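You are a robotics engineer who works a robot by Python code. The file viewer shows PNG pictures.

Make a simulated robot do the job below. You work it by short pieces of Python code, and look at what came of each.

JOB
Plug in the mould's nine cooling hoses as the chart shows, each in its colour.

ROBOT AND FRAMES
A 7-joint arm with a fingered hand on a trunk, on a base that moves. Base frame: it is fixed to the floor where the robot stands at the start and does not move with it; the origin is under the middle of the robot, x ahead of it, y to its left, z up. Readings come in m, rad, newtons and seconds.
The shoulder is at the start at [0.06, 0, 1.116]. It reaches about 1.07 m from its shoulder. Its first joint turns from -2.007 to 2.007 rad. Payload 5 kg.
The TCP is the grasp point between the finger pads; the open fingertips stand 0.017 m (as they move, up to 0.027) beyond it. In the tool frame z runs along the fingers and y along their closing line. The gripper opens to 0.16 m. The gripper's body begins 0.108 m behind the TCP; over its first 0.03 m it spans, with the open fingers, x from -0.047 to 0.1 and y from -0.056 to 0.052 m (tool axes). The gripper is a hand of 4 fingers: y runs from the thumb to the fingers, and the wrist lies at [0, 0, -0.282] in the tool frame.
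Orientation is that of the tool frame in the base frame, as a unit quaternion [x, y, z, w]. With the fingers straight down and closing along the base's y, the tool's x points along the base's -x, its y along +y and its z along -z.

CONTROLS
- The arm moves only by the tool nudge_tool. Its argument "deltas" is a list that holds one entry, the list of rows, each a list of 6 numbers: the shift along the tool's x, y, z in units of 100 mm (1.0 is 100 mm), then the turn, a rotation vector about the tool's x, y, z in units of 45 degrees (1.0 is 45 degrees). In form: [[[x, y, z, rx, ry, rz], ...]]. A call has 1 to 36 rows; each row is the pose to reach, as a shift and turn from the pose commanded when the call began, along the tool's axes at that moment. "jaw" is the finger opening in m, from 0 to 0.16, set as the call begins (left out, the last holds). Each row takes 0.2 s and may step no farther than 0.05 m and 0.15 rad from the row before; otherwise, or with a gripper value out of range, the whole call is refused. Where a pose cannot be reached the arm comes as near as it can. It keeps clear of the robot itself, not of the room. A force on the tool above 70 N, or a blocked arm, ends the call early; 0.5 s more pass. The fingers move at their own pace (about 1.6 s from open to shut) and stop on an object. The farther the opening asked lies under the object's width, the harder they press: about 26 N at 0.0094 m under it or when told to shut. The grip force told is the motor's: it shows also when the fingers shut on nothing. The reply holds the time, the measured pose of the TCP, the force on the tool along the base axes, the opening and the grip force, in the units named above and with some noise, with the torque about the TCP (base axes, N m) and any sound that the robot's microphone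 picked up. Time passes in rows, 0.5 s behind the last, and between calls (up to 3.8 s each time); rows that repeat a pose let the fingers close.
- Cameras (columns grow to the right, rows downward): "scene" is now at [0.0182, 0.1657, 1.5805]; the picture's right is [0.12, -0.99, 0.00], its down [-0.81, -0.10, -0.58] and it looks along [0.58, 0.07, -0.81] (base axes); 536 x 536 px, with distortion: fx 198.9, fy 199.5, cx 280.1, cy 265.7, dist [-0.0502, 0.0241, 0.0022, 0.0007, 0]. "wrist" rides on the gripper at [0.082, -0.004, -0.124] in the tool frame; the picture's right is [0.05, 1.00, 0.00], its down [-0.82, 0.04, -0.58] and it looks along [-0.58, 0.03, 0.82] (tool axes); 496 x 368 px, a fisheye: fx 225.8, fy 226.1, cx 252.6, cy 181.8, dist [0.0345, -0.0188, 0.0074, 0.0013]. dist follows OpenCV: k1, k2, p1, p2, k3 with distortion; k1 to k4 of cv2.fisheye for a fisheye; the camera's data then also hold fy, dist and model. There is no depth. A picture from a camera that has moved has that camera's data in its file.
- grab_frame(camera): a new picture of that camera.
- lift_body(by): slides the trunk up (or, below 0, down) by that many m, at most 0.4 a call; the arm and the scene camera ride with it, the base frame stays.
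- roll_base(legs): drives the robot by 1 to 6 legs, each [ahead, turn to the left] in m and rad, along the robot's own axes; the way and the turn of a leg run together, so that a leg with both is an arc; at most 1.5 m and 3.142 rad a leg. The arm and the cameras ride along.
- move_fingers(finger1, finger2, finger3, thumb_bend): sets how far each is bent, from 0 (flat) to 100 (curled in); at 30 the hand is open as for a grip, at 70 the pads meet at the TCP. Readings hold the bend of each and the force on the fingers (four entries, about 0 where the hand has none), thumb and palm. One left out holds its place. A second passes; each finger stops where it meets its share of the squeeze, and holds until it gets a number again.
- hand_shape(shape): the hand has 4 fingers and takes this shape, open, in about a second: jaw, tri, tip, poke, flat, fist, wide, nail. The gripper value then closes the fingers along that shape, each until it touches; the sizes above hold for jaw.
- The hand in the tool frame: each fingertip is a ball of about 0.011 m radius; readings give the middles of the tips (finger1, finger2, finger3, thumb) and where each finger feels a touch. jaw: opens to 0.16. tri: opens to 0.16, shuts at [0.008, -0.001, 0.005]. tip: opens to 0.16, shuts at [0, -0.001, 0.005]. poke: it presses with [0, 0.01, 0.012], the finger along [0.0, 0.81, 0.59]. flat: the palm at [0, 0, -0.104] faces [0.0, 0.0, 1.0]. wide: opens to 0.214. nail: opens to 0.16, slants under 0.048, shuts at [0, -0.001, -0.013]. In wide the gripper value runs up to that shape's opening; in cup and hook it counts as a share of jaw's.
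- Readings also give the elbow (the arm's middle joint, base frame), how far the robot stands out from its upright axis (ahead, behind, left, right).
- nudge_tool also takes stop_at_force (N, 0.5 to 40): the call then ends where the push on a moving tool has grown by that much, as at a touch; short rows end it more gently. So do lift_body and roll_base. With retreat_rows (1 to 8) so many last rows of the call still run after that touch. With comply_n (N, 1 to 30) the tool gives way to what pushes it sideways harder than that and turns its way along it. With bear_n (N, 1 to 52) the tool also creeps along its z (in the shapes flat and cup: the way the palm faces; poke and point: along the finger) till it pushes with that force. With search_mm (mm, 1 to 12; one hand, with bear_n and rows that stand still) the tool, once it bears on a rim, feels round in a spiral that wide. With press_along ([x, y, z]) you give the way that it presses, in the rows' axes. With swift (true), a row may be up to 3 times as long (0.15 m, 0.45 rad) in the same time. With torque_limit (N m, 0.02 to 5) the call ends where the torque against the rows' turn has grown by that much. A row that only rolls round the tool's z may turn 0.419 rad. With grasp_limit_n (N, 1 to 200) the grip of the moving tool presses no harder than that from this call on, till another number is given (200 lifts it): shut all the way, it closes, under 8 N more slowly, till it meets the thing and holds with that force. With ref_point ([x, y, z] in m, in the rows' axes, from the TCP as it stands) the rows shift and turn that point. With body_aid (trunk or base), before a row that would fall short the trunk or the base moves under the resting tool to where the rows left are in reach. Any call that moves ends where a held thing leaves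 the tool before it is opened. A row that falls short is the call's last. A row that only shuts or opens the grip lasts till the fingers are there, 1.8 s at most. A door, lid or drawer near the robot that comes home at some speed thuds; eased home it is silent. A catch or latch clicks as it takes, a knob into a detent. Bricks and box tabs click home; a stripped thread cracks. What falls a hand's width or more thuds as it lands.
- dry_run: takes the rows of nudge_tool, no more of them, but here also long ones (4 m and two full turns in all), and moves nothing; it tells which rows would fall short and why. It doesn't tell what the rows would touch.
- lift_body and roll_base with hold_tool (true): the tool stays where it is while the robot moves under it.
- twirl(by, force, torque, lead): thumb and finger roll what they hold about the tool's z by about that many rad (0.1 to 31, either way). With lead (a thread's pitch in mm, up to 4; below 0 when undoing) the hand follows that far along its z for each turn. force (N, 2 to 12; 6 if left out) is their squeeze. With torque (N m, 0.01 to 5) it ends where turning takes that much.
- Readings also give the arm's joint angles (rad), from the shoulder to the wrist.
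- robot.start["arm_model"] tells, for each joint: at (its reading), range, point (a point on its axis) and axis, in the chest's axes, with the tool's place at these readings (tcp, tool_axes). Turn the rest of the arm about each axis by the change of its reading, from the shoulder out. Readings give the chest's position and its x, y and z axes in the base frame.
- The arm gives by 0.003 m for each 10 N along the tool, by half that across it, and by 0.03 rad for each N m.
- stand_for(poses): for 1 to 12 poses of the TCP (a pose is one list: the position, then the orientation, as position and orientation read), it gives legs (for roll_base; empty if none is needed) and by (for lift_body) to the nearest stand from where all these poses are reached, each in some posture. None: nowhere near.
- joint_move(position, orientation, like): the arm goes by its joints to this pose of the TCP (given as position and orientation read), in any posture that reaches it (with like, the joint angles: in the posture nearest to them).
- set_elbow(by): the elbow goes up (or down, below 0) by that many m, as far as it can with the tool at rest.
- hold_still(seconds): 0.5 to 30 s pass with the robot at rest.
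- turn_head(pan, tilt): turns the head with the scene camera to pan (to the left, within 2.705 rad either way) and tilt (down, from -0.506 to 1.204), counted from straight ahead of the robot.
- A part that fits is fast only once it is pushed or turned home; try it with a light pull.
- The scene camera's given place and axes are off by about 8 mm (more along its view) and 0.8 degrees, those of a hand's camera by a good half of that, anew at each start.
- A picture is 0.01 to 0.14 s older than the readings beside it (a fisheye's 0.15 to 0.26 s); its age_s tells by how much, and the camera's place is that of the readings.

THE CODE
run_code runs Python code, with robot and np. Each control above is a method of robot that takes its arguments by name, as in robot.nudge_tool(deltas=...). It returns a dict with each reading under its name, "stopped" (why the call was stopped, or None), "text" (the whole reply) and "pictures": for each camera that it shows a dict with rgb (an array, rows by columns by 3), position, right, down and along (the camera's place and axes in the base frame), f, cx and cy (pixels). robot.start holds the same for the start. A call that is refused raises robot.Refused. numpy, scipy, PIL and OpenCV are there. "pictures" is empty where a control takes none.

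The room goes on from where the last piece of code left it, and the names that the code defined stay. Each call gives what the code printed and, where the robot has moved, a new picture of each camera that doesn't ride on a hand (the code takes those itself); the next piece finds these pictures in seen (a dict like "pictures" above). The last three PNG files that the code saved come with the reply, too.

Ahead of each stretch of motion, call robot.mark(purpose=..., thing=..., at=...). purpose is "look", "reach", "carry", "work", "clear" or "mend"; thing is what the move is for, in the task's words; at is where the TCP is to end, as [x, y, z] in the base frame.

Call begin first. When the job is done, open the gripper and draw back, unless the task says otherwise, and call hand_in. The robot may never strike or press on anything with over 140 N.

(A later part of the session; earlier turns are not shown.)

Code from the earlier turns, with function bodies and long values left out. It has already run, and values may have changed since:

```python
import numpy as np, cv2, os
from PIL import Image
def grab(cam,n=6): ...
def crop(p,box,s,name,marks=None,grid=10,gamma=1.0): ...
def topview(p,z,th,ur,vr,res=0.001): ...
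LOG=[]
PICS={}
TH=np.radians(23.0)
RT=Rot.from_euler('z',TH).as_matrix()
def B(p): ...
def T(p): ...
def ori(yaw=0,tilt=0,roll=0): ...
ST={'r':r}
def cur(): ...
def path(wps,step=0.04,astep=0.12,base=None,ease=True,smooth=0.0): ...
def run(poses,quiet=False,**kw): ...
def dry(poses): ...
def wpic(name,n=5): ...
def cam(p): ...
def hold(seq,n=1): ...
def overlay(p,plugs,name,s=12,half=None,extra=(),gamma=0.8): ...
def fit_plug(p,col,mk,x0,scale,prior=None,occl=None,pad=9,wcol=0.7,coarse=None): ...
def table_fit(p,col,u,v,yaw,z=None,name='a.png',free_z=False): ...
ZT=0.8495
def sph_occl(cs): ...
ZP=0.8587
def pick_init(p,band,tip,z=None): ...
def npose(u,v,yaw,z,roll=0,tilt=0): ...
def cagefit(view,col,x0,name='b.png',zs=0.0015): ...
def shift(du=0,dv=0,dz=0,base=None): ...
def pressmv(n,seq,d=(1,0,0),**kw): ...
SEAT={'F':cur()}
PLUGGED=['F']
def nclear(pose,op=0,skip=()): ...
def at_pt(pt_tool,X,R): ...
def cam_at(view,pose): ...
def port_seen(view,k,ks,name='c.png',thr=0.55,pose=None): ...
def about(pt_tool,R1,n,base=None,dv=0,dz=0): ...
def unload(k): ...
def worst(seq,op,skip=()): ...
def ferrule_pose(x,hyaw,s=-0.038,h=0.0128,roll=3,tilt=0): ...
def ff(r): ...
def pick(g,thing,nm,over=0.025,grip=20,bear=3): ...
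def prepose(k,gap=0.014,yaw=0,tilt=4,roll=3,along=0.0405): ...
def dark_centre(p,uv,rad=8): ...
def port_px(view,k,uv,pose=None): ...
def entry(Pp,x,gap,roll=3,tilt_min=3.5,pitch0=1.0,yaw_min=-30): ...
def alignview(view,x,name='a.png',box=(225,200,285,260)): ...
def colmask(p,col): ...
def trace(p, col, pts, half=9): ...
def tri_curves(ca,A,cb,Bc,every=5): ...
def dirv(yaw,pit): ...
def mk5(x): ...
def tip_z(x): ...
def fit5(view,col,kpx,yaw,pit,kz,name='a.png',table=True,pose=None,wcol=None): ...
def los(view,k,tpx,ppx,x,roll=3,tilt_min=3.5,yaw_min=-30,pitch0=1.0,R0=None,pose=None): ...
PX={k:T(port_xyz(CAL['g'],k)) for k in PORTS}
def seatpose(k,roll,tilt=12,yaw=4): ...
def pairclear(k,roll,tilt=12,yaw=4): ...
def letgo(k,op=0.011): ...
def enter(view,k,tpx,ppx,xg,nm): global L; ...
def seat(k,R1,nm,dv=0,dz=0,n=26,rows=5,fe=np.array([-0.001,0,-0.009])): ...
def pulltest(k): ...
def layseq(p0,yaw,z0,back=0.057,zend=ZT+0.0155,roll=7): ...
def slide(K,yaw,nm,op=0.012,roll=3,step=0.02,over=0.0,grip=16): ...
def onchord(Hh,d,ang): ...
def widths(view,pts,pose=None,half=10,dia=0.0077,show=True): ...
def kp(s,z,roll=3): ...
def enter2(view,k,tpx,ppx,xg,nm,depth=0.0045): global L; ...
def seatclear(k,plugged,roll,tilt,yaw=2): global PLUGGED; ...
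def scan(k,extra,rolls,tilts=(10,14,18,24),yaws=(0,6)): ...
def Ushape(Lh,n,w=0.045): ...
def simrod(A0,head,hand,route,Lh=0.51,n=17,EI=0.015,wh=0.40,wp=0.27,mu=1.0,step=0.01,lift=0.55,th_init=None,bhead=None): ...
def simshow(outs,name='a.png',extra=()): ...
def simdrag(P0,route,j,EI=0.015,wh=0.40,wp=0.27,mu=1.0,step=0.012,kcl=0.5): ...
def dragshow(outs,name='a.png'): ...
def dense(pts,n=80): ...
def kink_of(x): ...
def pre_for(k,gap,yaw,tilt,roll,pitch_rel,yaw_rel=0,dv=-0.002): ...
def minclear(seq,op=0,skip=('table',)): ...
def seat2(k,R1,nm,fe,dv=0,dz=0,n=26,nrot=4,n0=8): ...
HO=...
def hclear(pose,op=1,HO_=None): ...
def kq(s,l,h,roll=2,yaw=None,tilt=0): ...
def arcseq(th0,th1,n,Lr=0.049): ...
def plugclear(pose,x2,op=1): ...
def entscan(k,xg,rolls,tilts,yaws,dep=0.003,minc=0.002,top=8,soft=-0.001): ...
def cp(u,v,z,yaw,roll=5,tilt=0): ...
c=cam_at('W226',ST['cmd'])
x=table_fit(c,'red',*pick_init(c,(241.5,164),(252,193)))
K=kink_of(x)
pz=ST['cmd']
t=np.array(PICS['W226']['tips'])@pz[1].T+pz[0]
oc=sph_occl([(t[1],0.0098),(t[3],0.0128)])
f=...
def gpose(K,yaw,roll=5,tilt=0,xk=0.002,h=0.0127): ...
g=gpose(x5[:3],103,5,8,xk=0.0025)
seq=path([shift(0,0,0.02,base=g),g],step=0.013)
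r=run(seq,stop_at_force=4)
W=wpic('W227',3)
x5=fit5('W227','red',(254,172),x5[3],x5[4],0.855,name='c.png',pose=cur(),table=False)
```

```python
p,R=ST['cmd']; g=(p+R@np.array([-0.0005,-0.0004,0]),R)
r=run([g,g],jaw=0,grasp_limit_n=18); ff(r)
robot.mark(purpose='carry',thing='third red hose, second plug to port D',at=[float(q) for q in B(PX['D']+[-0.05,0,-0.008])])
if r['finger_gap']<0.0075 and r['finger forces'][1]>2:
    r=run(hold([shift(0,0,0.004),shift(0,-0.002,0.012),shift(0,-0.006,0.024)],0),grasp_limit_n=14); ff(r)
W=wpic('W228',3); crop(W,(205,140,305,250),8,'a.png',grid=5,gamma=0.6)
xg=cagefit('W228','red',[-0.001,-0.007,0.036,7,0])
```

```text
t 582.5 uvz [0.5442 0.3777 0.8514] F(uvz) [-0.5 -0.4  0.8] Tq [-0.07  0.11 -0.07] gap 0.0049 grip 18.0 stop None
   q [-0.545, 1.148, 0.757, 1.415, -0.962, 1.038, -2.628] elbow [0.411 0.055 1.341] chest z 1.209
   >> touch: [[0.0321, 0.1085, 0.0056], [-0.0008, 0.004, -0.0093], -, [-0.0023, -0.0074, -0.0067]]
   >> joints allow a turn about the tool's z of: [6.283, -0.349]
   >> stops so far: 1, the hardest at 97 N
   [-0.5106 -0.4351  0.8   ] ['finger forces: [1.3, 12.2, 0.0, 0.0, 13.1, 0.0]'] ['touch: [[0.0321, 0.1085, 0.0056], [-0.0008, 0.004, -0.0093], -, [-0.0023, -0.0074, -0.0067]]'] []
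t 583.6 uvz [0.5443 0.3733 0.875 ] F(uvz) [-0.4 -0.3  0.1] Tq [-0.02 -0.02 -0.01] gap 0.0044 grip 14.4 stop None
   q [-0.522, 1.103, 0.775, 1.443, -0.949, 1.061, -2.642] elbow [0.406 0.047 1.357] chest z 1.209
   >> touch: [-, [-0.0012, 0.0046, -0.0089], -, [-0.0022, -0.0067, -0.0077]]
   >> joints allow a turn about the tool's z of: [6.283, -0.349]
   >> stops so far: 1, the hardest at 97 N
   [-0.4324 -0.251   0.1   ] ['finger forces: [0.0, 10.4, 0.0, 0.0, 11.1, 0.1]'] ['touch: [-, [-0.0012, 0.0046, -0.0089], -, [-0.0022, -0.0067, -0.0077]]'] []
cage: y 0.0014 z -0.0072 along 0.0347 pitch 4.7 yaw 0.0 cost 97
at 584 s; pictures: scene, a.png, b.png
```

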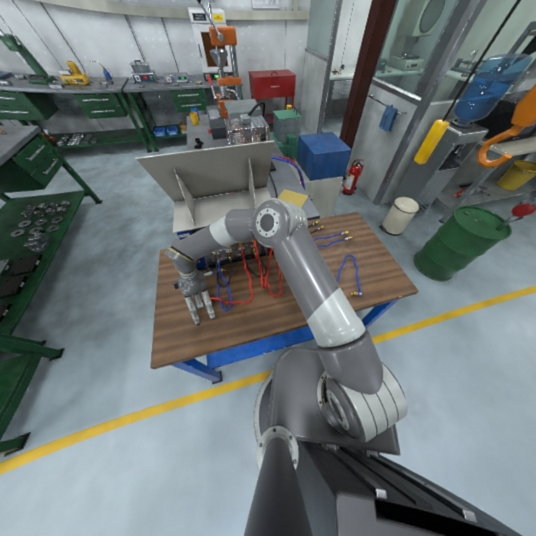

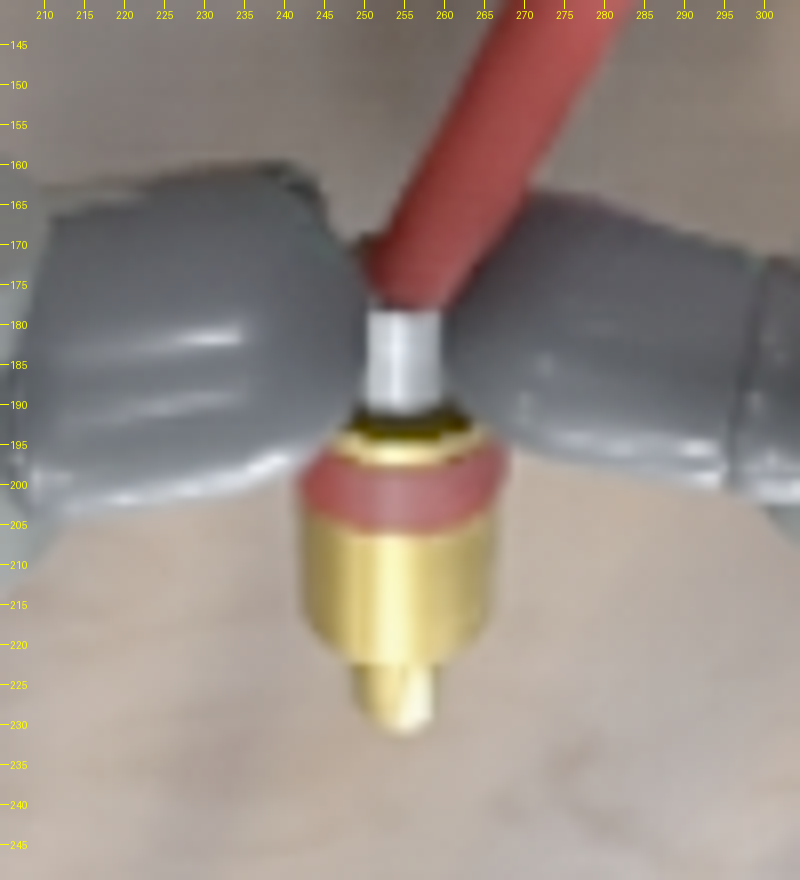

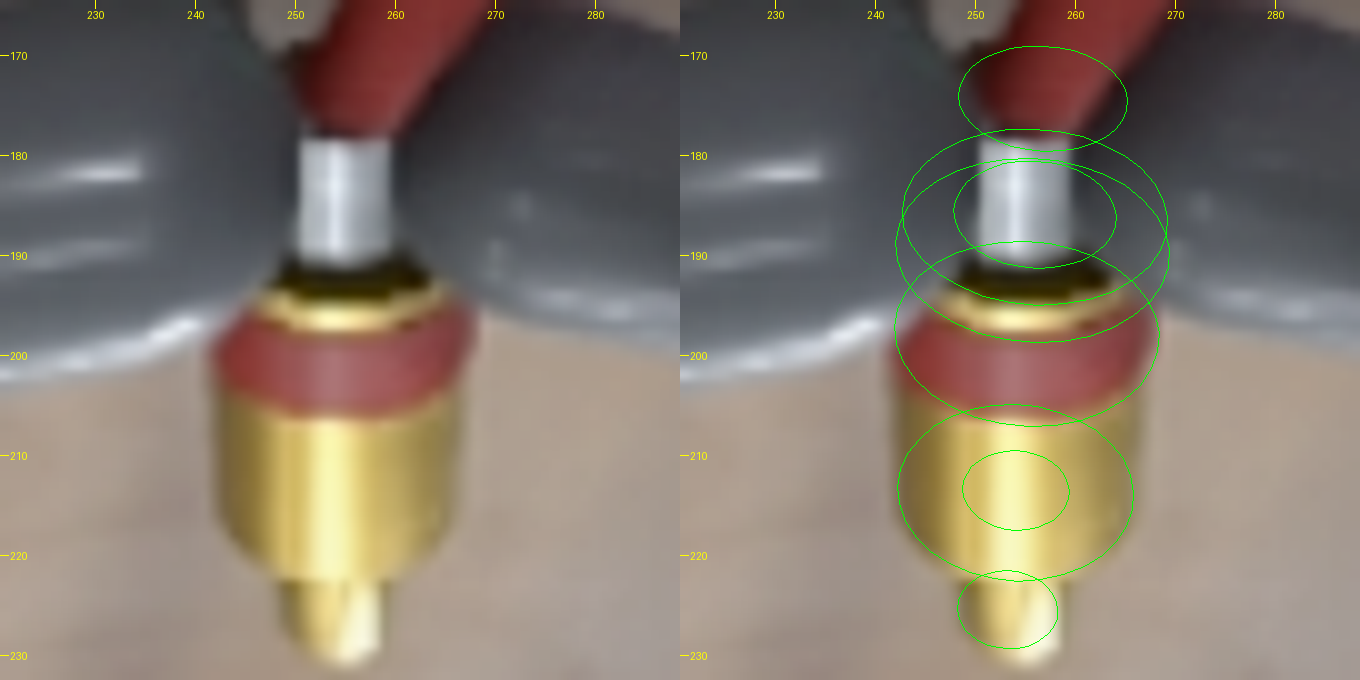

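```python
HO['4']=np.array([[0.696,0.084,1.035],[0.64,0.085,1.028],[0.58,0.087,0.995],[0.52,0.09,0.945],[0.50,0.09,0.91]])
pre=pre_for('D',0.022,5,6,22,0,0,dv=-0.001); print(T(pre[0]),hclear(pre,0))
wps=[(B([0.56,0.35,0.94]),ori(85,6,5)),(B([0.60,0.28,1.02]),ori(52,4,5)),(B([0.63,0.17,1.065]),ori(20,4,6)),(B([0.64,0.06,1.07]),ori(5,5,14)),shift(-0.008,0.006,0.022,base=pre),pre]
seq=hold(path(wps,step=0.032,astep=0.11,smooth=2.5),1)
cl=[list(hclear(s,0).items())[0] for s in seq]; print([(k,v[0]) for k,v in cl]); print(dry(seq)['text'].split('\n')[0])
```

```text
[ 0.6591 -0.0107  1.0228] {'h4': (0.0188, 'f30'), 'plug4': (0.0215, 'f30'), 'foot': (0.0305, 'body0')}
[('h105', 0.0311), ('h105', 0.0515), ('h105', 0.0579), ('h105', 0.0498), ('h105', 0.0393), ('h105', 0.0348), ('h105', 0.0365), ('h105', 0.0438), ('h105', 0.0544), ('foot', 0.0557), ('foot', 0.0553), ('chart', 0.0556), ('chart', 0.0528), ('chart', 0.0506), ('h4', 0.042), ('h4', 0.0329), ('h4', 0.0361), ('h4', 0.0407), ('h4', 0.0461), ('foot', 0.0422), ('h4', 0.0278), ('h4', 0.0188), ('h4', 0.0188)]
every row is in reach
at 584 s; pictures: scene
```

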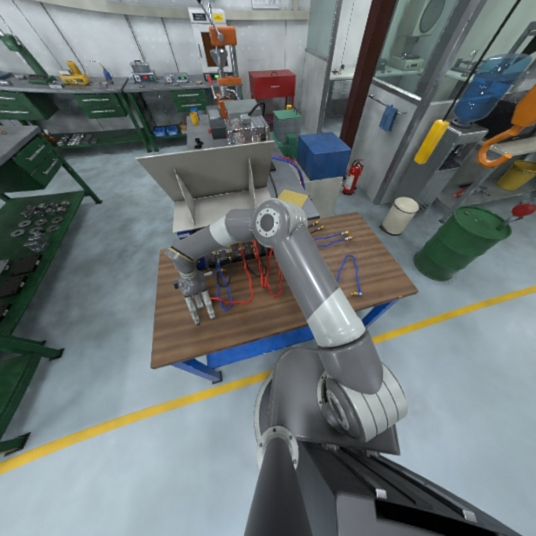

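```python
r=run(seq); ff(r)
W=wpic('W229',3); crop(W,(205,160,295,280),8,'a.png',grid=5,gamma=0.55)
xg=cagefit('W229','red',[0.0005,-0.006,0.036,-5,0])
Image.fromarray(W['rgb']).resize((992,736),Image.LANCZOS).save('c.png')
```

```text
t 588.5 uvz [ 0.6572 -0.0096  1.0234] F(uvz) [-0.2 -0.1  0.4] Tq [ 0.01  0.02 -0.05] gap 0.0038 grip 14.0 stop None
   q [0.236, 0.737, 0.679, 1.621, -0.33, 1.023, -1.984] elbow [ 0.296 -0.17   1.475] chest z 1.209
   >> touch: [-, [-0.0013, 0.0045, -0.0086], -, [-0.0013, -0.007, -0.0085]]
   >> joints allow a turn about the tool's z of: [6.283, -1.396]
   >> stops so far: 1, the hardest at 97 N
   [-0.1702 -0.145   0.4   ] ['finger forces: [0.0, 7.7, 0.0, 0.0, 9.9, 0.0]'] ['touch: [-, [-0.0013, 0.0045, -0.0086], -, [-0.0013, -0.007, -0.0085]]'] []
cage: y 0.0012 z -0.0060 along 0.0350 pitch 2.9 yaw -0.2 cost 169
at 589 s; pictures: scene, a.png, b.png, c.png
```

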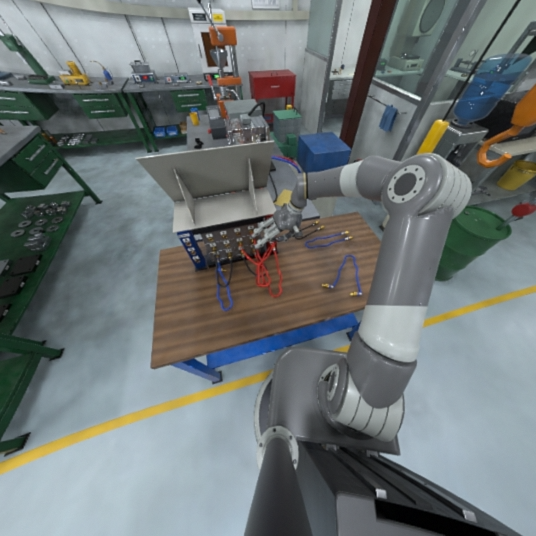

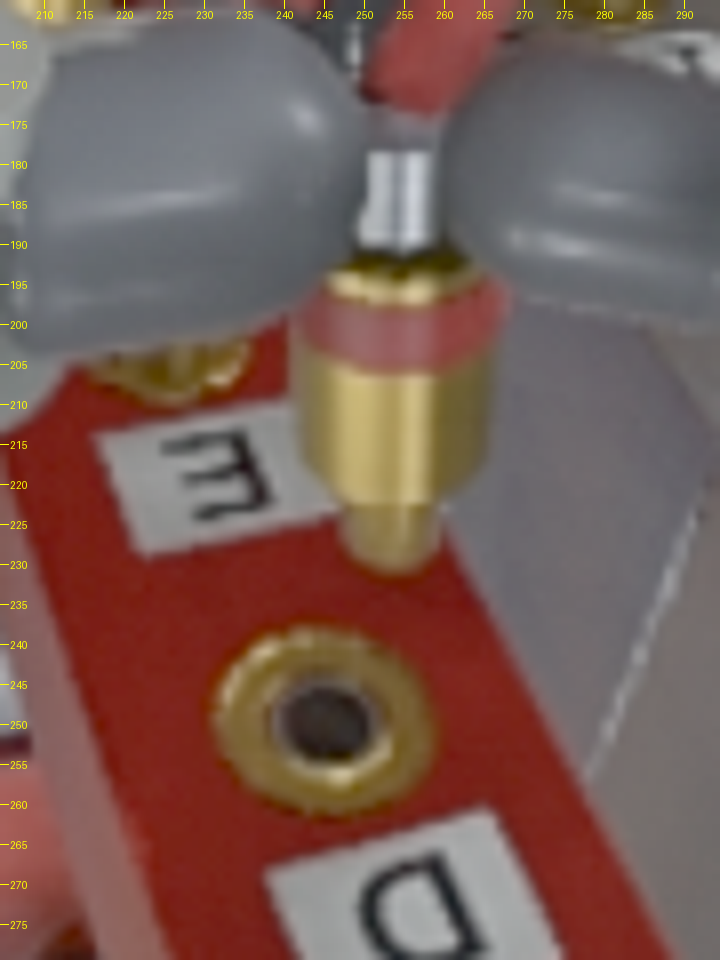

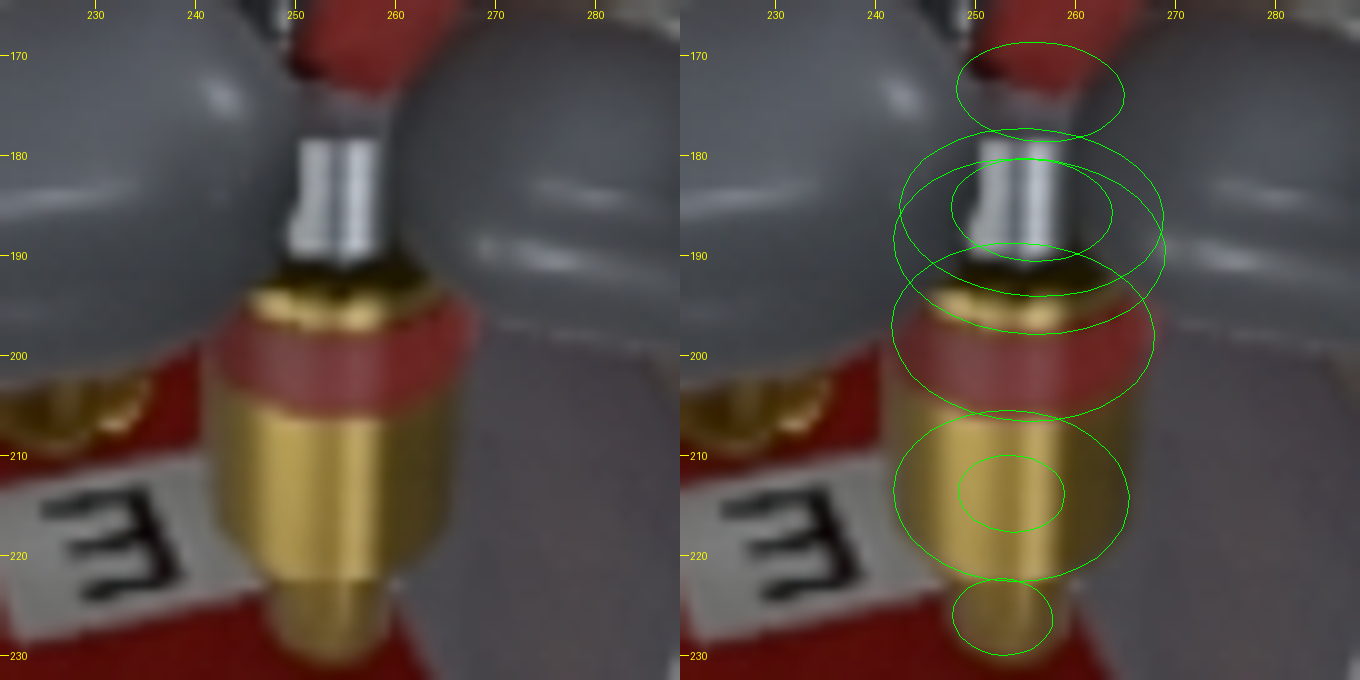

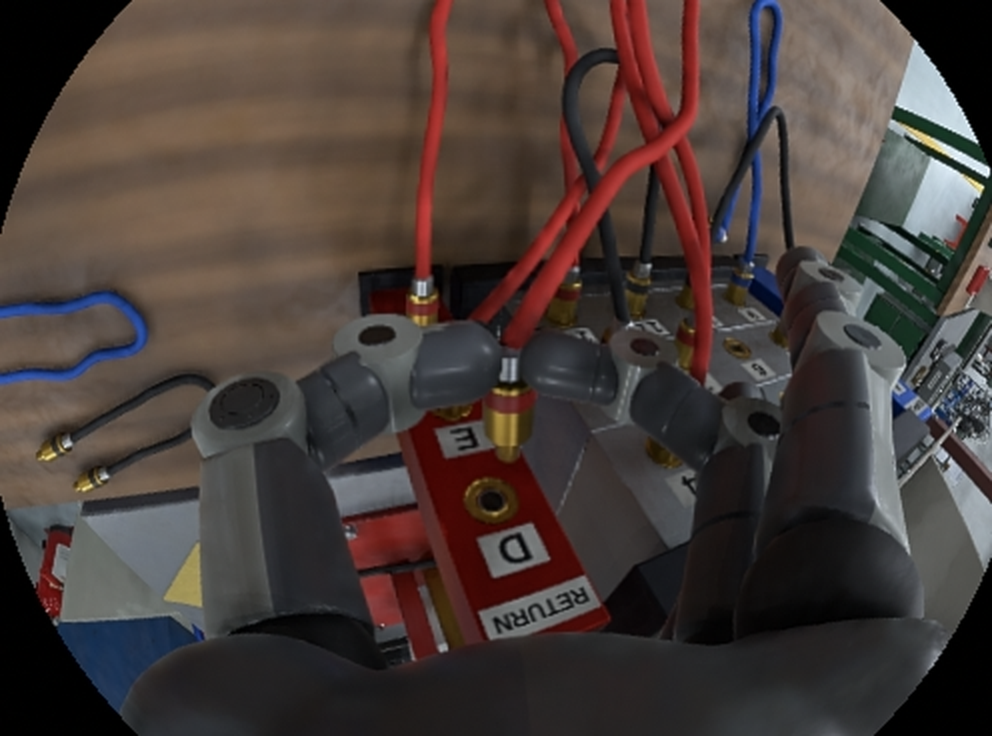

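```python
R0=ori(6,7.5,19)
L=los('W229','D',(253.4,227.0),(245.1,249.6),xg,R0=R0); print(RT.T@R0@L['a'])
g=L['at'](-0.005); print(nclear(g,0),nclear(L['at'](0.0006,0.0045),0))
r=run(hold(path([shift(-0.008,0,0.002,base=g),g],step=0.012),1),stop_at_force=6); ff(r)
W=wpic('W230',3); crop(W,(215,190,295,260),10,'a.png',grid=5,gamma=0.55)
```

```text
port [ 0.7318 -0.0142  1.0356] tip now [ 0.7078 -0.0084  1.0319] ray [ 0.78  0.31 -0.54]
[0.9944 0.0742 0.0748]
{'hose4': (0.0114, 'f10'), 'foot': (0.0158, 'f32'), 'top': (0.0164, 'f31'), 'plug4': (0.0169, 'f30')} {'foot': (0.0059, 'f32'), 'top': (0.0065, 'f31'), 'hose4': (0.0072, 'f10'), 'plug4': (0.0101, 'f30')}
t 590.2 uvz [ 0.6766 -0.018   1.029 ] F(uvz) [-1.1  1.  -0.4] Tq [ 0.03  0.02 -0.01] gap 0.0039 grip 13.9 stop None
   q [0.202, 0.737, 0.656, 1.574, -0.37, 1.025, -1.972] elbow [ 0.303 -0.162  1.474] chest z 1.209
   >> touch: [-, [-0.0008, 0.0053, -0.0088], -, [-0.0016, -0.0067, -0.0075]]
   >> joints allow a turn about the tool's z of: [6.283, -1.396]
   >> stops so far: 1, the hardest at 97 N
   [-1.0933  1.0073 -0.4   ] ['finger forces: [0.0, 8.4, 0.0, 0.1, 9.7, 0.1]'] ['touch: [-, [-0.0008, 0.0053, -0.0088], -, [-0.0016, -0.0067, -0.0075]]'] []
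at 590 s; pictures: scene, a.png
```

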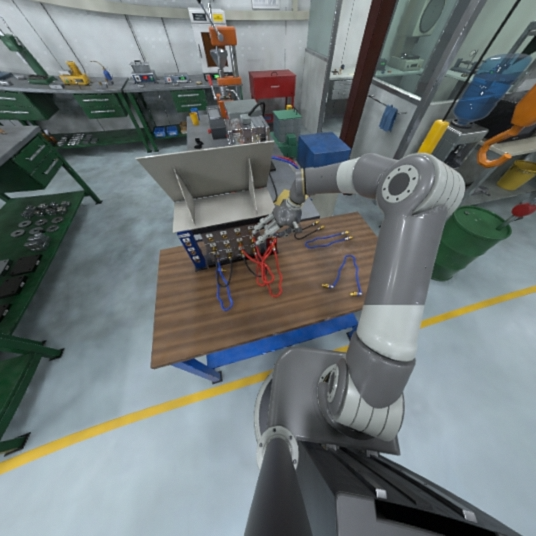

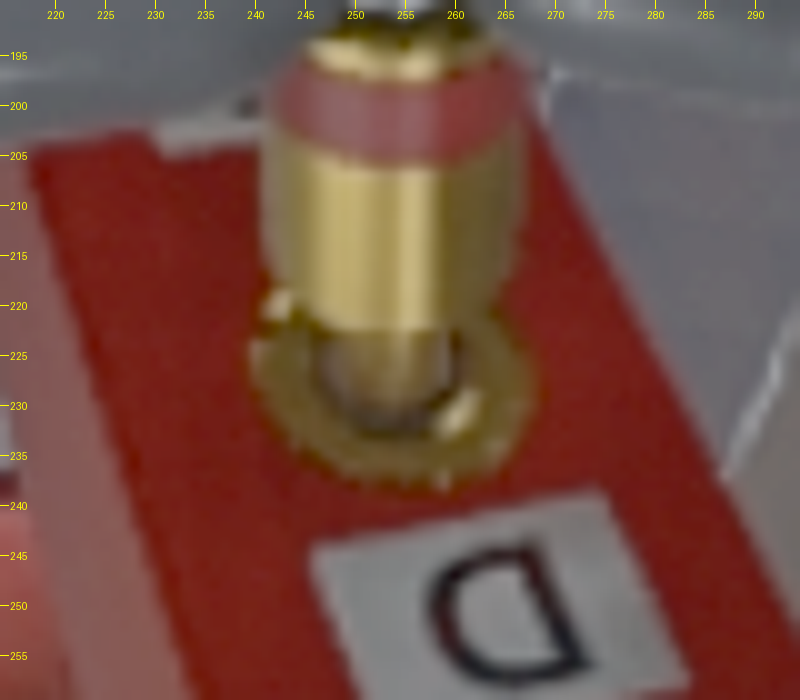

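```python
robot.mark(purpose='work',thing='third red hose, second plug into port D',at=[float(q) for q in B(PX['D']+[-0.037,0,-0.005])])
e=enter2('W230','D',(253.3,227.0),(253.6,226.9),xg,'W231',depth=0.004)
def lever(R1,cg,n=4,F=7,dz=0.001,dv=0,lim=None,nm=None):
    cn=T(ST['cmd'][0]+ST['cmd'][1]@cg); print('cage off',cn-L['Pp'])
    seq=about(cg,R1,n,dv=L['Pp'][1]+dv-cn[1],dz=L['Pp'][2]+dz-cn[2])
    print(nclear(shift(L['Pp'][0]-0.0365-cn[0],0,0,base=seq[-1]),0))
    kw={} if lim is None else dict(grasp_limit_n=lim)
    r=pressmv(F,hold(seq,1),d=(1,0,0),**kw); ff(r); print('tcp',T(cur()[0])-L['Pp'],'cage',T(cur()[0]+cur()[1]@cg)-L['Pp']); return r
if e[0]>0.002:
    r=lever(ori(7.5,10.5,18),np.array([0,0.0003,-0.005]),lim=22)
    W=wpic('W232',3); crop(W,(205,160,295,270),8,'b.png',grid=5,gamma=0.55)
```

```text
port [ 0.7318 -0.014   1.0356] tip now [ 0.7268 -0.0163  1.039 ] ray [ 0.78  0.31 -0.54]
{'foot': (0.0064, 'f32'), 'top': (0.007, 'f31'), 'hose4': (0.0072, 'f10'), 'plug4': (0.0102, 'f30')}
t 591.8 uvz [ 0.6867 -0.0158  1.0239] F(uvz) [-1.1  0.9 -0.7] Tq [-0.02  0.02 -0.03] gap 0.0038 grip 13.6 stop None
   q [0.182, 0.761, 0.648, 1.539, -0.38, 1.033, -1.969] elbow [ 0.31  -0.164  1.466] chest z 1.209
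   >> touch: [-, [-0.0001, 0.0042, -0.0088], -, [-0.0016, -0.0072, -0.007]]
   >> joints allow a turn about the tool's z of: [6.283, -1.396]
   >> stops so far: 1, the hardest at 97 N
   [-1.1324  0.9152 -0.7   ] ['finger forces: [0.1, 8.6, 0.0, 0.0, 10.0, 0.1]'] ['touch: [-, [-0.0001, 0.0042, -0.0088], -, [-0.0016, -0.0072, -0.007]]'] []
tip [ 0.0032  0.0015 -0.0011]
cage off [-0.0443 -0.0042 -0.0059]
{'top': (0.0022, 'f31'), 'foot': (0.0028, 'f32'), 'chart': (0.0102, 'body0'), 'hose4': (0.0107, 'f10')}
   (ended 0.0038 m, 0.010 rad off the last row)
t 593.2 uvz [ 0.6873 -0.0143  1.0285] F(uvz) [-6.5 -3.6 -6.4] Tq [ 0.    0.24 -0.16] gap 0.0003 grip 21.8 stop None
   q [0.187, 0.733, 0.654, 1.578, -0.37, 0.97, -1.946] elbow [ 0.302 -0.16   1.475] chest z 1.209
   >> touch: [-, [-0.0014, 0.003, -0.0071], -, [-0.0047, -0.0084, -0.0028]]
   >> joints allow a turn about the tool's z of: [6.283, -1.396]
   >> stops so far: 1, the hardest at 97 N
   [-6.5396 -3.6336 -6.4   ] ['finger forces: [0.0, 15.0, 0.0, 0.0, 33.2, 0.1]'] ['touch: [-, [-0.0014, 0.003, -0.0071], -, [-0.0047, -0.0084, -0.0028]]'] []
tcp [-0.0446 -0.0002 -0.0071] cage [-0.0453 -0.0015 -0.0023]
at 593 s; pictures: scene, a.png, b.png
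```

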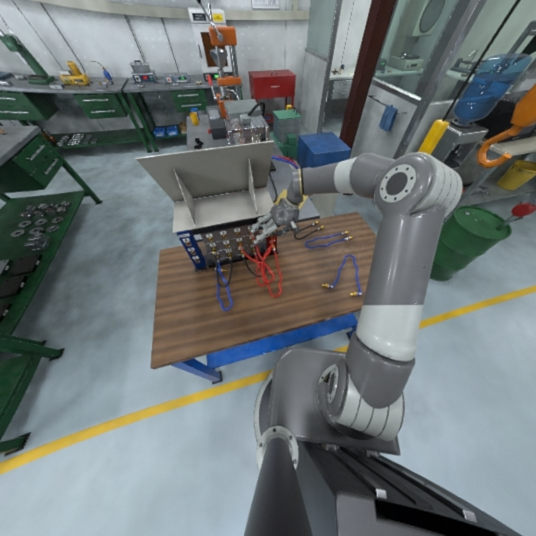

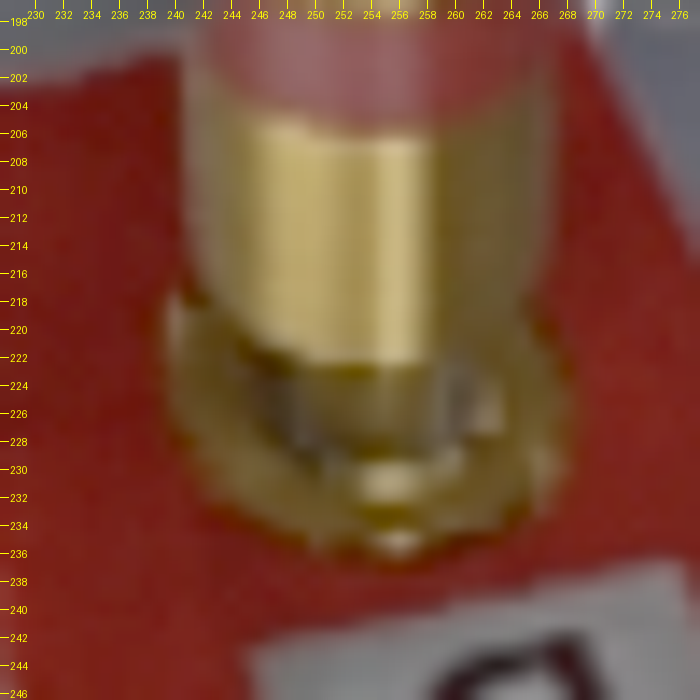

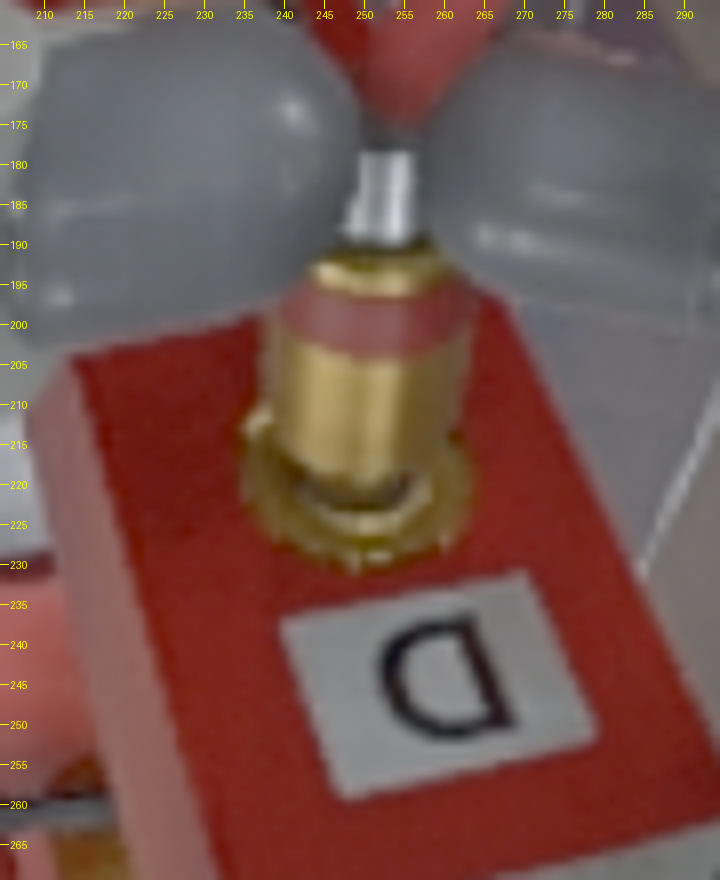

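```python
cg=np.array([0,-0.001,-0.005])
seq=about(cg,ori(7,9.5,17),2,dv=0.0003,dz=0.002)
r=pressmv(9,hold(seq,2),d=(1,0,0),grasp_limit_n=7); ff(r); print('tcp',T(cur()[0])-L['Pp'])
W=wpic('W233',3); crop(W,(205,160,295,270),8,'b.png',grid=5,gamma=0.55)
```

```text
(ended 0.0029 m, 0.003 rad off the last row)
t 594.4 uvz [ 0.6889 -0.0124  1.032 ] F(uvz) [-4.7 -2.  -4.4] Tq [ 0.02  0.17 -0.15] gap 0.0 grip 7.7 stop None
   q [0.171, 0.733, 0.648, 1.562, -0.384, 0.991, -1.943] elbow [ 0.306 -0.156  1.475] chest z 1.209
   >> touch: [-, [-0.0001, 0.0036, -0.0069], -, [-0.0062, -0.0092, 0.0002]]
   >> joints allow a turn about the tool's z of: [6.283, -1.396]
   >> stops so far: 1, the hardest at 97 N
   [-6.1628 -2.4899 -5.1   ] ['finger forces: [0.0, 6.1, 0.1, 0.0, 19.7, 0.0]'] ['touch: [-, [-0.0001, 0.0036, -0.0069], -, [-0.0062, -0.0092, 0.0002]]'] []
tcp [-0.0429  0.0017 -0.0036]
at 594 s; pictures: scene, b.png
```

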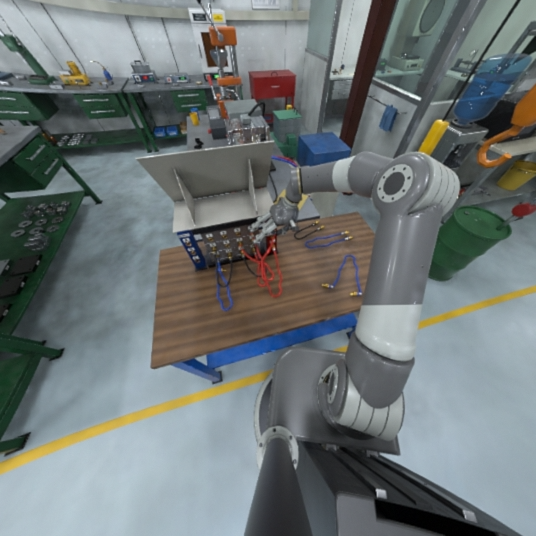

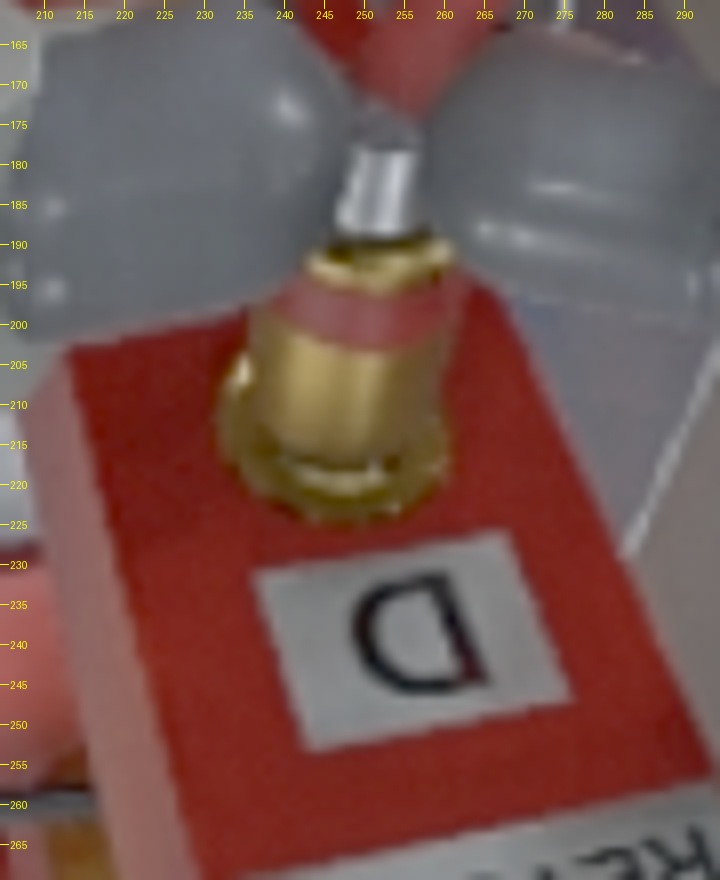

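```python
r=pressmv(14,[shift(0,-0.0003,-0.0003)]*2,d=(1,0,0),grasp_limit_n=22); ff(r); print('tcp',T(cur()[0])-L['Pp'])
if 'snap' not in r['text']:
    r=pressmv(26,[ST['cmd']]*5); ff(r); print('tcp',T(cur()[0])-L['Pp'])
W=wpic('W234',3); crop(W,(205,160,295,270),8,'b.png',grid=5,gamma=0.55)
```

```text
(ended 0.0014 m, 0.003 rad off the last row)
t 595.2 uvz [ 0.6902 -0.0127  1.0312] F(uvz) [-11.7  -1.7  -4.7] Tq [ 0.03  0.13 -0.16] gap 0.0 grip 22.0 stop None
   q [0.169, 0.737, 0.644, 1.557, -0.386, 0.995, -1.943] elbow [ 0.306 -0.156  1.472] chest z 1.2091
   >> touch: [-, [-0.0033, 0.0032, -0.0054], -, [-0.0059, -0.0092, -0.0003]]
   >> joints allow a turn about the tool's z of: [6.283, -1.396]
   >> stops so far: 1, the hardest at 97 N
   [-11.6806  -1.6687  -4.7   ] ['finger forces: [0.0, 16.3, 0.0, 0.0, 27.8, 0.1]'] ['touch: [-, [-0.0033, 0.0032, -0.0054], -, [-0.0059, -0.0092, -0.0003]]'] []
tcp [-0.0416  0.0013 -0.0044]
   (ended 0.0055 m, 0.004 rad off the last row)
t 596.5 uvz [ 0.6957 -0.0124  1.0313] F(uvz) [-16.7  -1.6  -5. ] Tq [ 0.07  0.03 -0.09] gap 0.0 grip 22.2 stop None
   q [0.159, 0.754, 0.641, 1.531, -0.393, 1.009, -1.948] elbow [ 0.31  -0.153  1.469] chest z 1.2095
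   >> touch: [-, [-0.001, 0.0027, -0.0051], [-0.0408, 0.0863, -0.0226], [-0.0057, -0.0096, -0.0006]]
   >> joints allow a turn about the tool's z of: [6.283, -1.222]
   >> heard: snap
   >> stops so far: 1, the hardest at 97 N
   [-18.0771  -1.1262  -5.7   ] ['finger forces: [0.0, 17.4, 1.7, 0.0, 30.1, 0.1]'] ['touch: [-, [-0.001, 0.0027, -0.0051], [-0.0408, 0.0863, -0.0226], [-0.0057, -0.0096, -0.0006]]'] ['heard: snap']
tcp [-0.0361  0.0016 -0.0043]
at 597 s; pictures: scene, b.png
```

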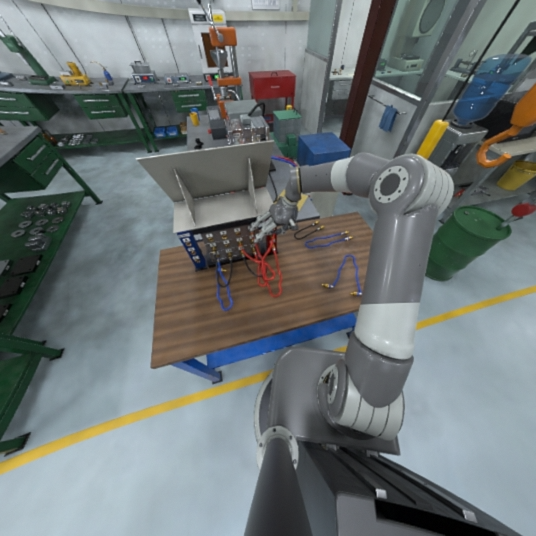

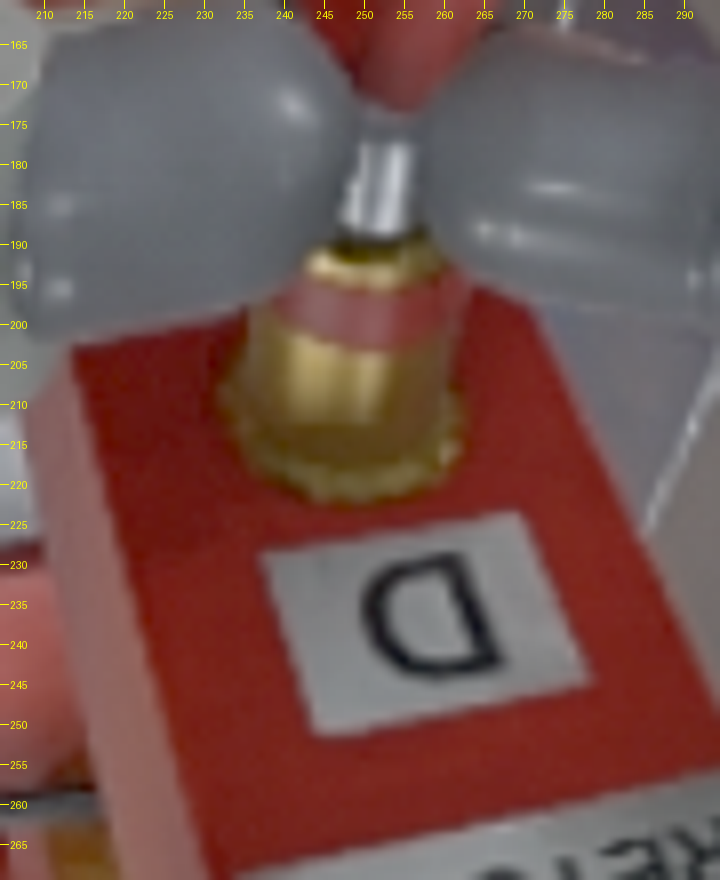

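```python
def finish(k):
    SEAT[k]=cur(); F=RT.T@np.array(ST['r']['force']); d=0.00048*(-F[0]+3.0); lat=0.00035*F[1:]
    robot.mark(purpose='work',thing='light pull on the plug in port '+k,at=[float(x) for x in shift(-0.003,0,0)[0]])
    r=run([shift(-d*f,lat[0]*f,lat[1]*f) for f in (0.4,0.75,1.0)],grasp_limit_n=8,quiet=True); ff(r)
    mv=T(cur()[0]-SEAT[k][0]); Fu=(RT.T@np.array(r['force']))[0]; print('pull %.1f N, hand moved'%Fu,mv)
    if abs(mv[0])>0.004: print('PLUG MOVED'); return False
    if k not in PLUGGED: PLUGGED.append(k)
    ST['cmd']=cur()
    robot.mark(purpose='clear',thing='plug in port '+k,at=[float(x) for x in shift(-0.04,0,0.05)[0]])
    r=run([shift(-0.002,0,0),shift(-0.007,0,-0.0005),shift(-0.014,0,-0.001)],grasp_limit_n=2,stop_at_force=10); ff(r); return True
finish('D')
W=wpic('W235',2); crop(W,(205,160,295,270),8,'a.png',grid=5,gamma=0.55)
S=grab('scene',6); PICS['S25']=S; cs=cam(S); crop(S,(195,215,375,320),6,'b.png',grid=10)
```

```text
[ 4.0171  0.2503 -3.1   ] ['finger forces: [0.0, 9.4, 0.1, 0.0, 12.7, 0.1]'] ['touch: [-, [-0.0008, 0.0028, -0.0048], -, [-0.0046, -0.0086, -0.0003]]'] []
pull 4.0 N, hand moved [-0.0004 -0.      0.0005]
   (ended 0.0016 m, 0.004 rad off the last row)
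t 599.0 uvz [ 0.6805 -0.0133  1.0319] F(uvz) [1.3 0.8 0.7] Tq [-0.04  0.03 -0.01] gap 0.0 grip 2.5 stop stopped in row 3: the held thing left the tool; the commanded pose is now the measured one
   q [0.194, 0.712, 0.66, 1.611, -0.368, 0.956, -1.944] elbow [ 0.297 -0.158  1.479] chest z 1.2089
   >> joints allow a turn about the tool's z of: [6.283, -1.396]
   >> stops so far: 1, the hardest at 97 N
   >> stopped in row 3: the held thing left the tool; the commanded pose is now the measured one
   [1.2973 0.7529 0.7   ] ['finger forces: [0.1, 0.0, 0.1, 0.1, 0.0, 0.0]'] [] []
at 599 s; pictures: scene, a.png, b.png
```

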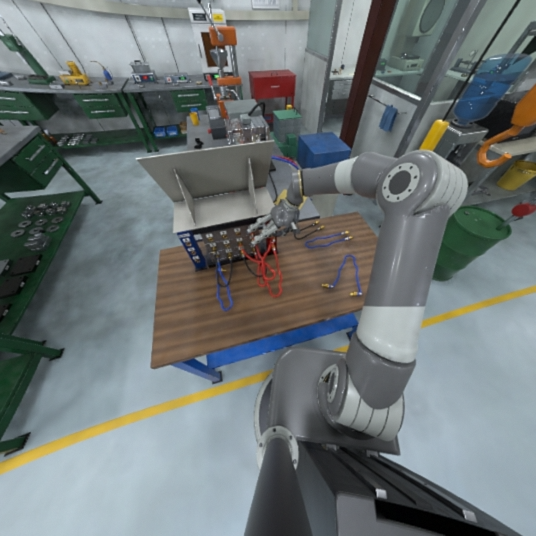

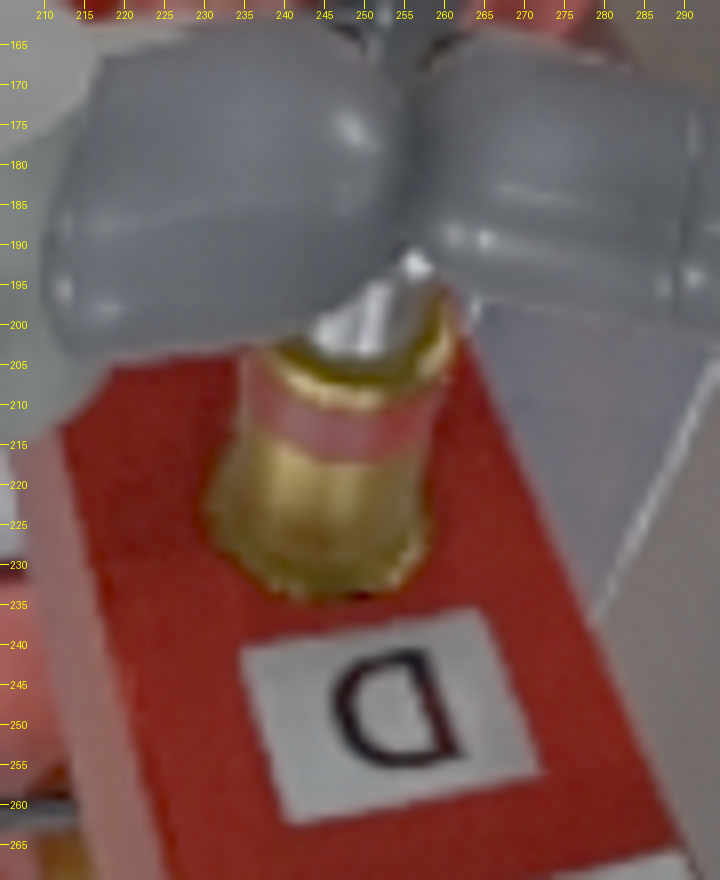

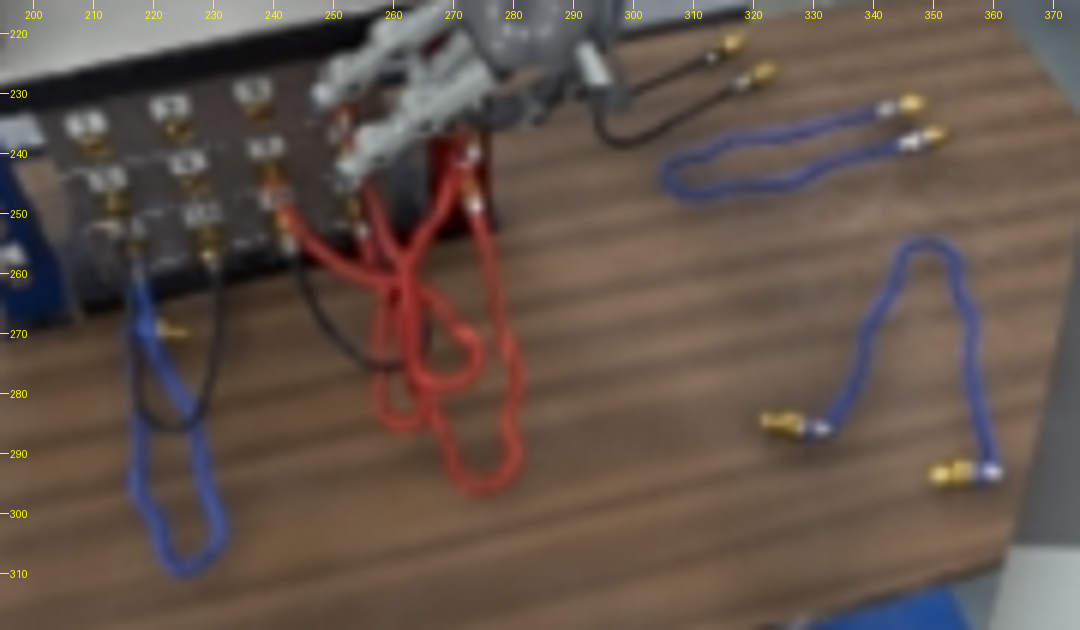

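```python
topview(cs,ZT+0.005,TH,(0.32,0.94),(-0.64,0.0),0.0007).save('a.png')
```

```text
at 599 s; pictures: a.png
```

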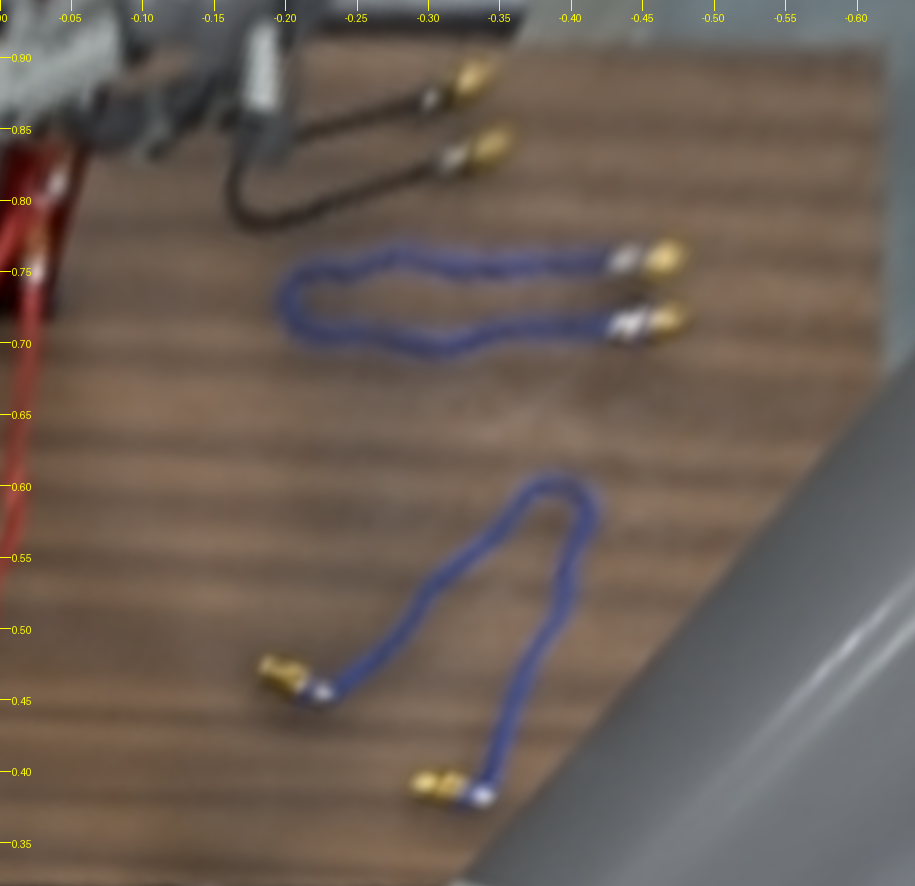

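```python
import re
def fld(t,k):
    m=[l for l in t.split('\n') if l.startswith(k+':')]; return eval(m[0].split(':',1)[1]) if m else None
for i,t in enumerate(LOG):
    if 'snap' in t:
        for j in (i-3,i-2,i-1,i):
            print(j,T(np.array(fld(LOG[j],'position'))).round(4),T(np.array(fld(LOG[j],'force'))).round(1),end=' | ')
        print()
g=npose(0.823,-0.311,-72,ZT+0.0128,roll=6,tilt=6); hov=npose(0.818,-0.30,-72,ZT+0.055,roll=6,tilt=6)
wps=[shift(-0.008,-0.004,0.02),(B([0.66,-0.08,1.05]),ori(-10,8,12)),(B([0.73,-0.22,0.99]),ori(-50,6,6)),hov]
seq=hold(path(wps,step=0.04,smooth=2.5),1); minclear(seq[1:],1); print(dry(seq+[g])['text'])
```

```text
47 [ 0.6781 -0.0103  0.9007] [-2.3 -0.5  0.1] | 48 [ 0.6831 -0.0102  0.9   ] [-20.   -0.8   1. ] | 49 [ 0.6848 -0.0098  0.9007] [-33.1   0.    2.6] | 50 [ 0.6884 -0.0104  0.9028] [-19.2  -1.1   0.7] | 
64 [0.6787 0.0797 0.9   ] [-3.   0.4 -0.4] | 65 [0.6781 0.0806 0.9041] [-1.9  0.9 -0.8] | 66 [0.685  0.0799 0.905 ] [-4.7 -0.2 -0.8] | 67 [0.693  0.0809 0.9052] [-25.   -3.1   2.4] | 
73 [0.6646 0.1454 0.9009] [ 0.2 -0.4 -0.5] | 74 [0.6776 0.1453 0.899 ] [-10.1  -0.   -1.3] | 75 [0.6844 0.1451 0.9023] [-6.4 -0.7 -1. ] | 76 [0.692  0.1451 0.9036] [-20.2  -1.3   0.7] | 
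109 [0.6802 0.0832 0.9686] [-0.7 -0.  -0.5] | 110 [0.6884 0.0853 0.9652] [-6.7 -0.1 -0.7] | 111 [0.6909 0.0857 0.965 ] [-20.5   1.9   1.4] | 112 [0.6967 0.0838 0.9663] [-24.6   1.1   2.9] | 
128 [0.667  0.2634 0.9008] [-0.2  0.4 -1. ] | 129 [0.6765 0.2608 0.9067] [ 0.6  0.1 -0.9] | 130 [0.6856 0.2634 0.9022] [-5.5 -0.5 -1.7] | 131 [0.6978 0.2625 0.9047] [-25.5  -2.7   1.6] | 
139 [0.6617 0.2054 0.9003] [ 0.7  0.2 -0.3] | 140 [0.6712 0.2018 0.9104] [-0.4  0.3  0. ] | 141 [0.68   0.2017 0.9074] [-0.1 -0.4 -0.8] | 142 [0.6926 0.2039 0.9109] [-25.3  -4.6  -1.9] | 
184 [0.6873 0.2657 0.961 ] [-6.4 -0.1 -1.3] | 185 [0.6911 0.2663 0.9626] [-26.6  -3.   -1.3] | 186 [0.6969 0.2644 0.97  ] [-12.8  -1.5  -2.1] | 187 [0.6982 0.2652 0.969 ] [-27.1  -3.   -0.2] | 
200 [ 0.674  -0.0184  0.9686] [-0.4 -0.3 -0.4] | 201 [ 0.686  -0.0149  0.9649] [-3.4 -0.6  0.1] | 202 [ 0.6892 -0.0126  0.9674] [-4.3  1.1 -0.5] | 203 [ 0.6952 -0.0132  0.9666] [-18.3   0.6  -1.5] | 
222 [0.688  0.0811 1.0309] [-5.  -1.1 -4.8] | 223 [0.6886 0.0834 1.031 ] [-4.3 -3.  -2.4] | 224 [0.6913 0.0836 1.0315] [-10.2  -1.1  -3.2] | 225 [0.6962 0.0843 1.0327] [-21.   -3.1  -3.6] | 
238 [0.6863 0.1351 0.955 ] [-1.9  0.6  1. ] | 239 [0.6885 0.1381 0.9678] [-4.3 -0.8 -2.5] | 240 [0.6914 0.1398 0.9727] [-4.5 -1.1 -0.9] | 241 [0.6977 0.1401 0.9709] [-20.8  -3.2  -0.6] | 
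264 [ 0.6873 -0.0143  1.0285] [-6.5 -3.6 -6.4] | 265 [ 0.6889 -0.0124  1.032 ] [-6.2 -2.5 -5.1] | 266 [ 0.6902 -0.0127  1.0312] [-11.7  -1.7  -4.7] | 267 [ 0.6957 -0.0124  1.0313] [-18.1  -1.1  -5.7] | 
min clear (-0.0215, 'red', 'f30') row 4 end (0.153, 'red', 'cam0')
every row is in reach
fingertips at the last pose, as now bent (base frame): [[0.946, 0.133, 0.863], [0.885, 0.042, 0.861], [0.985, 0.088, 0.869], [0.869, 0.028, 0.861]]
at 599 s; pictures: scene
```

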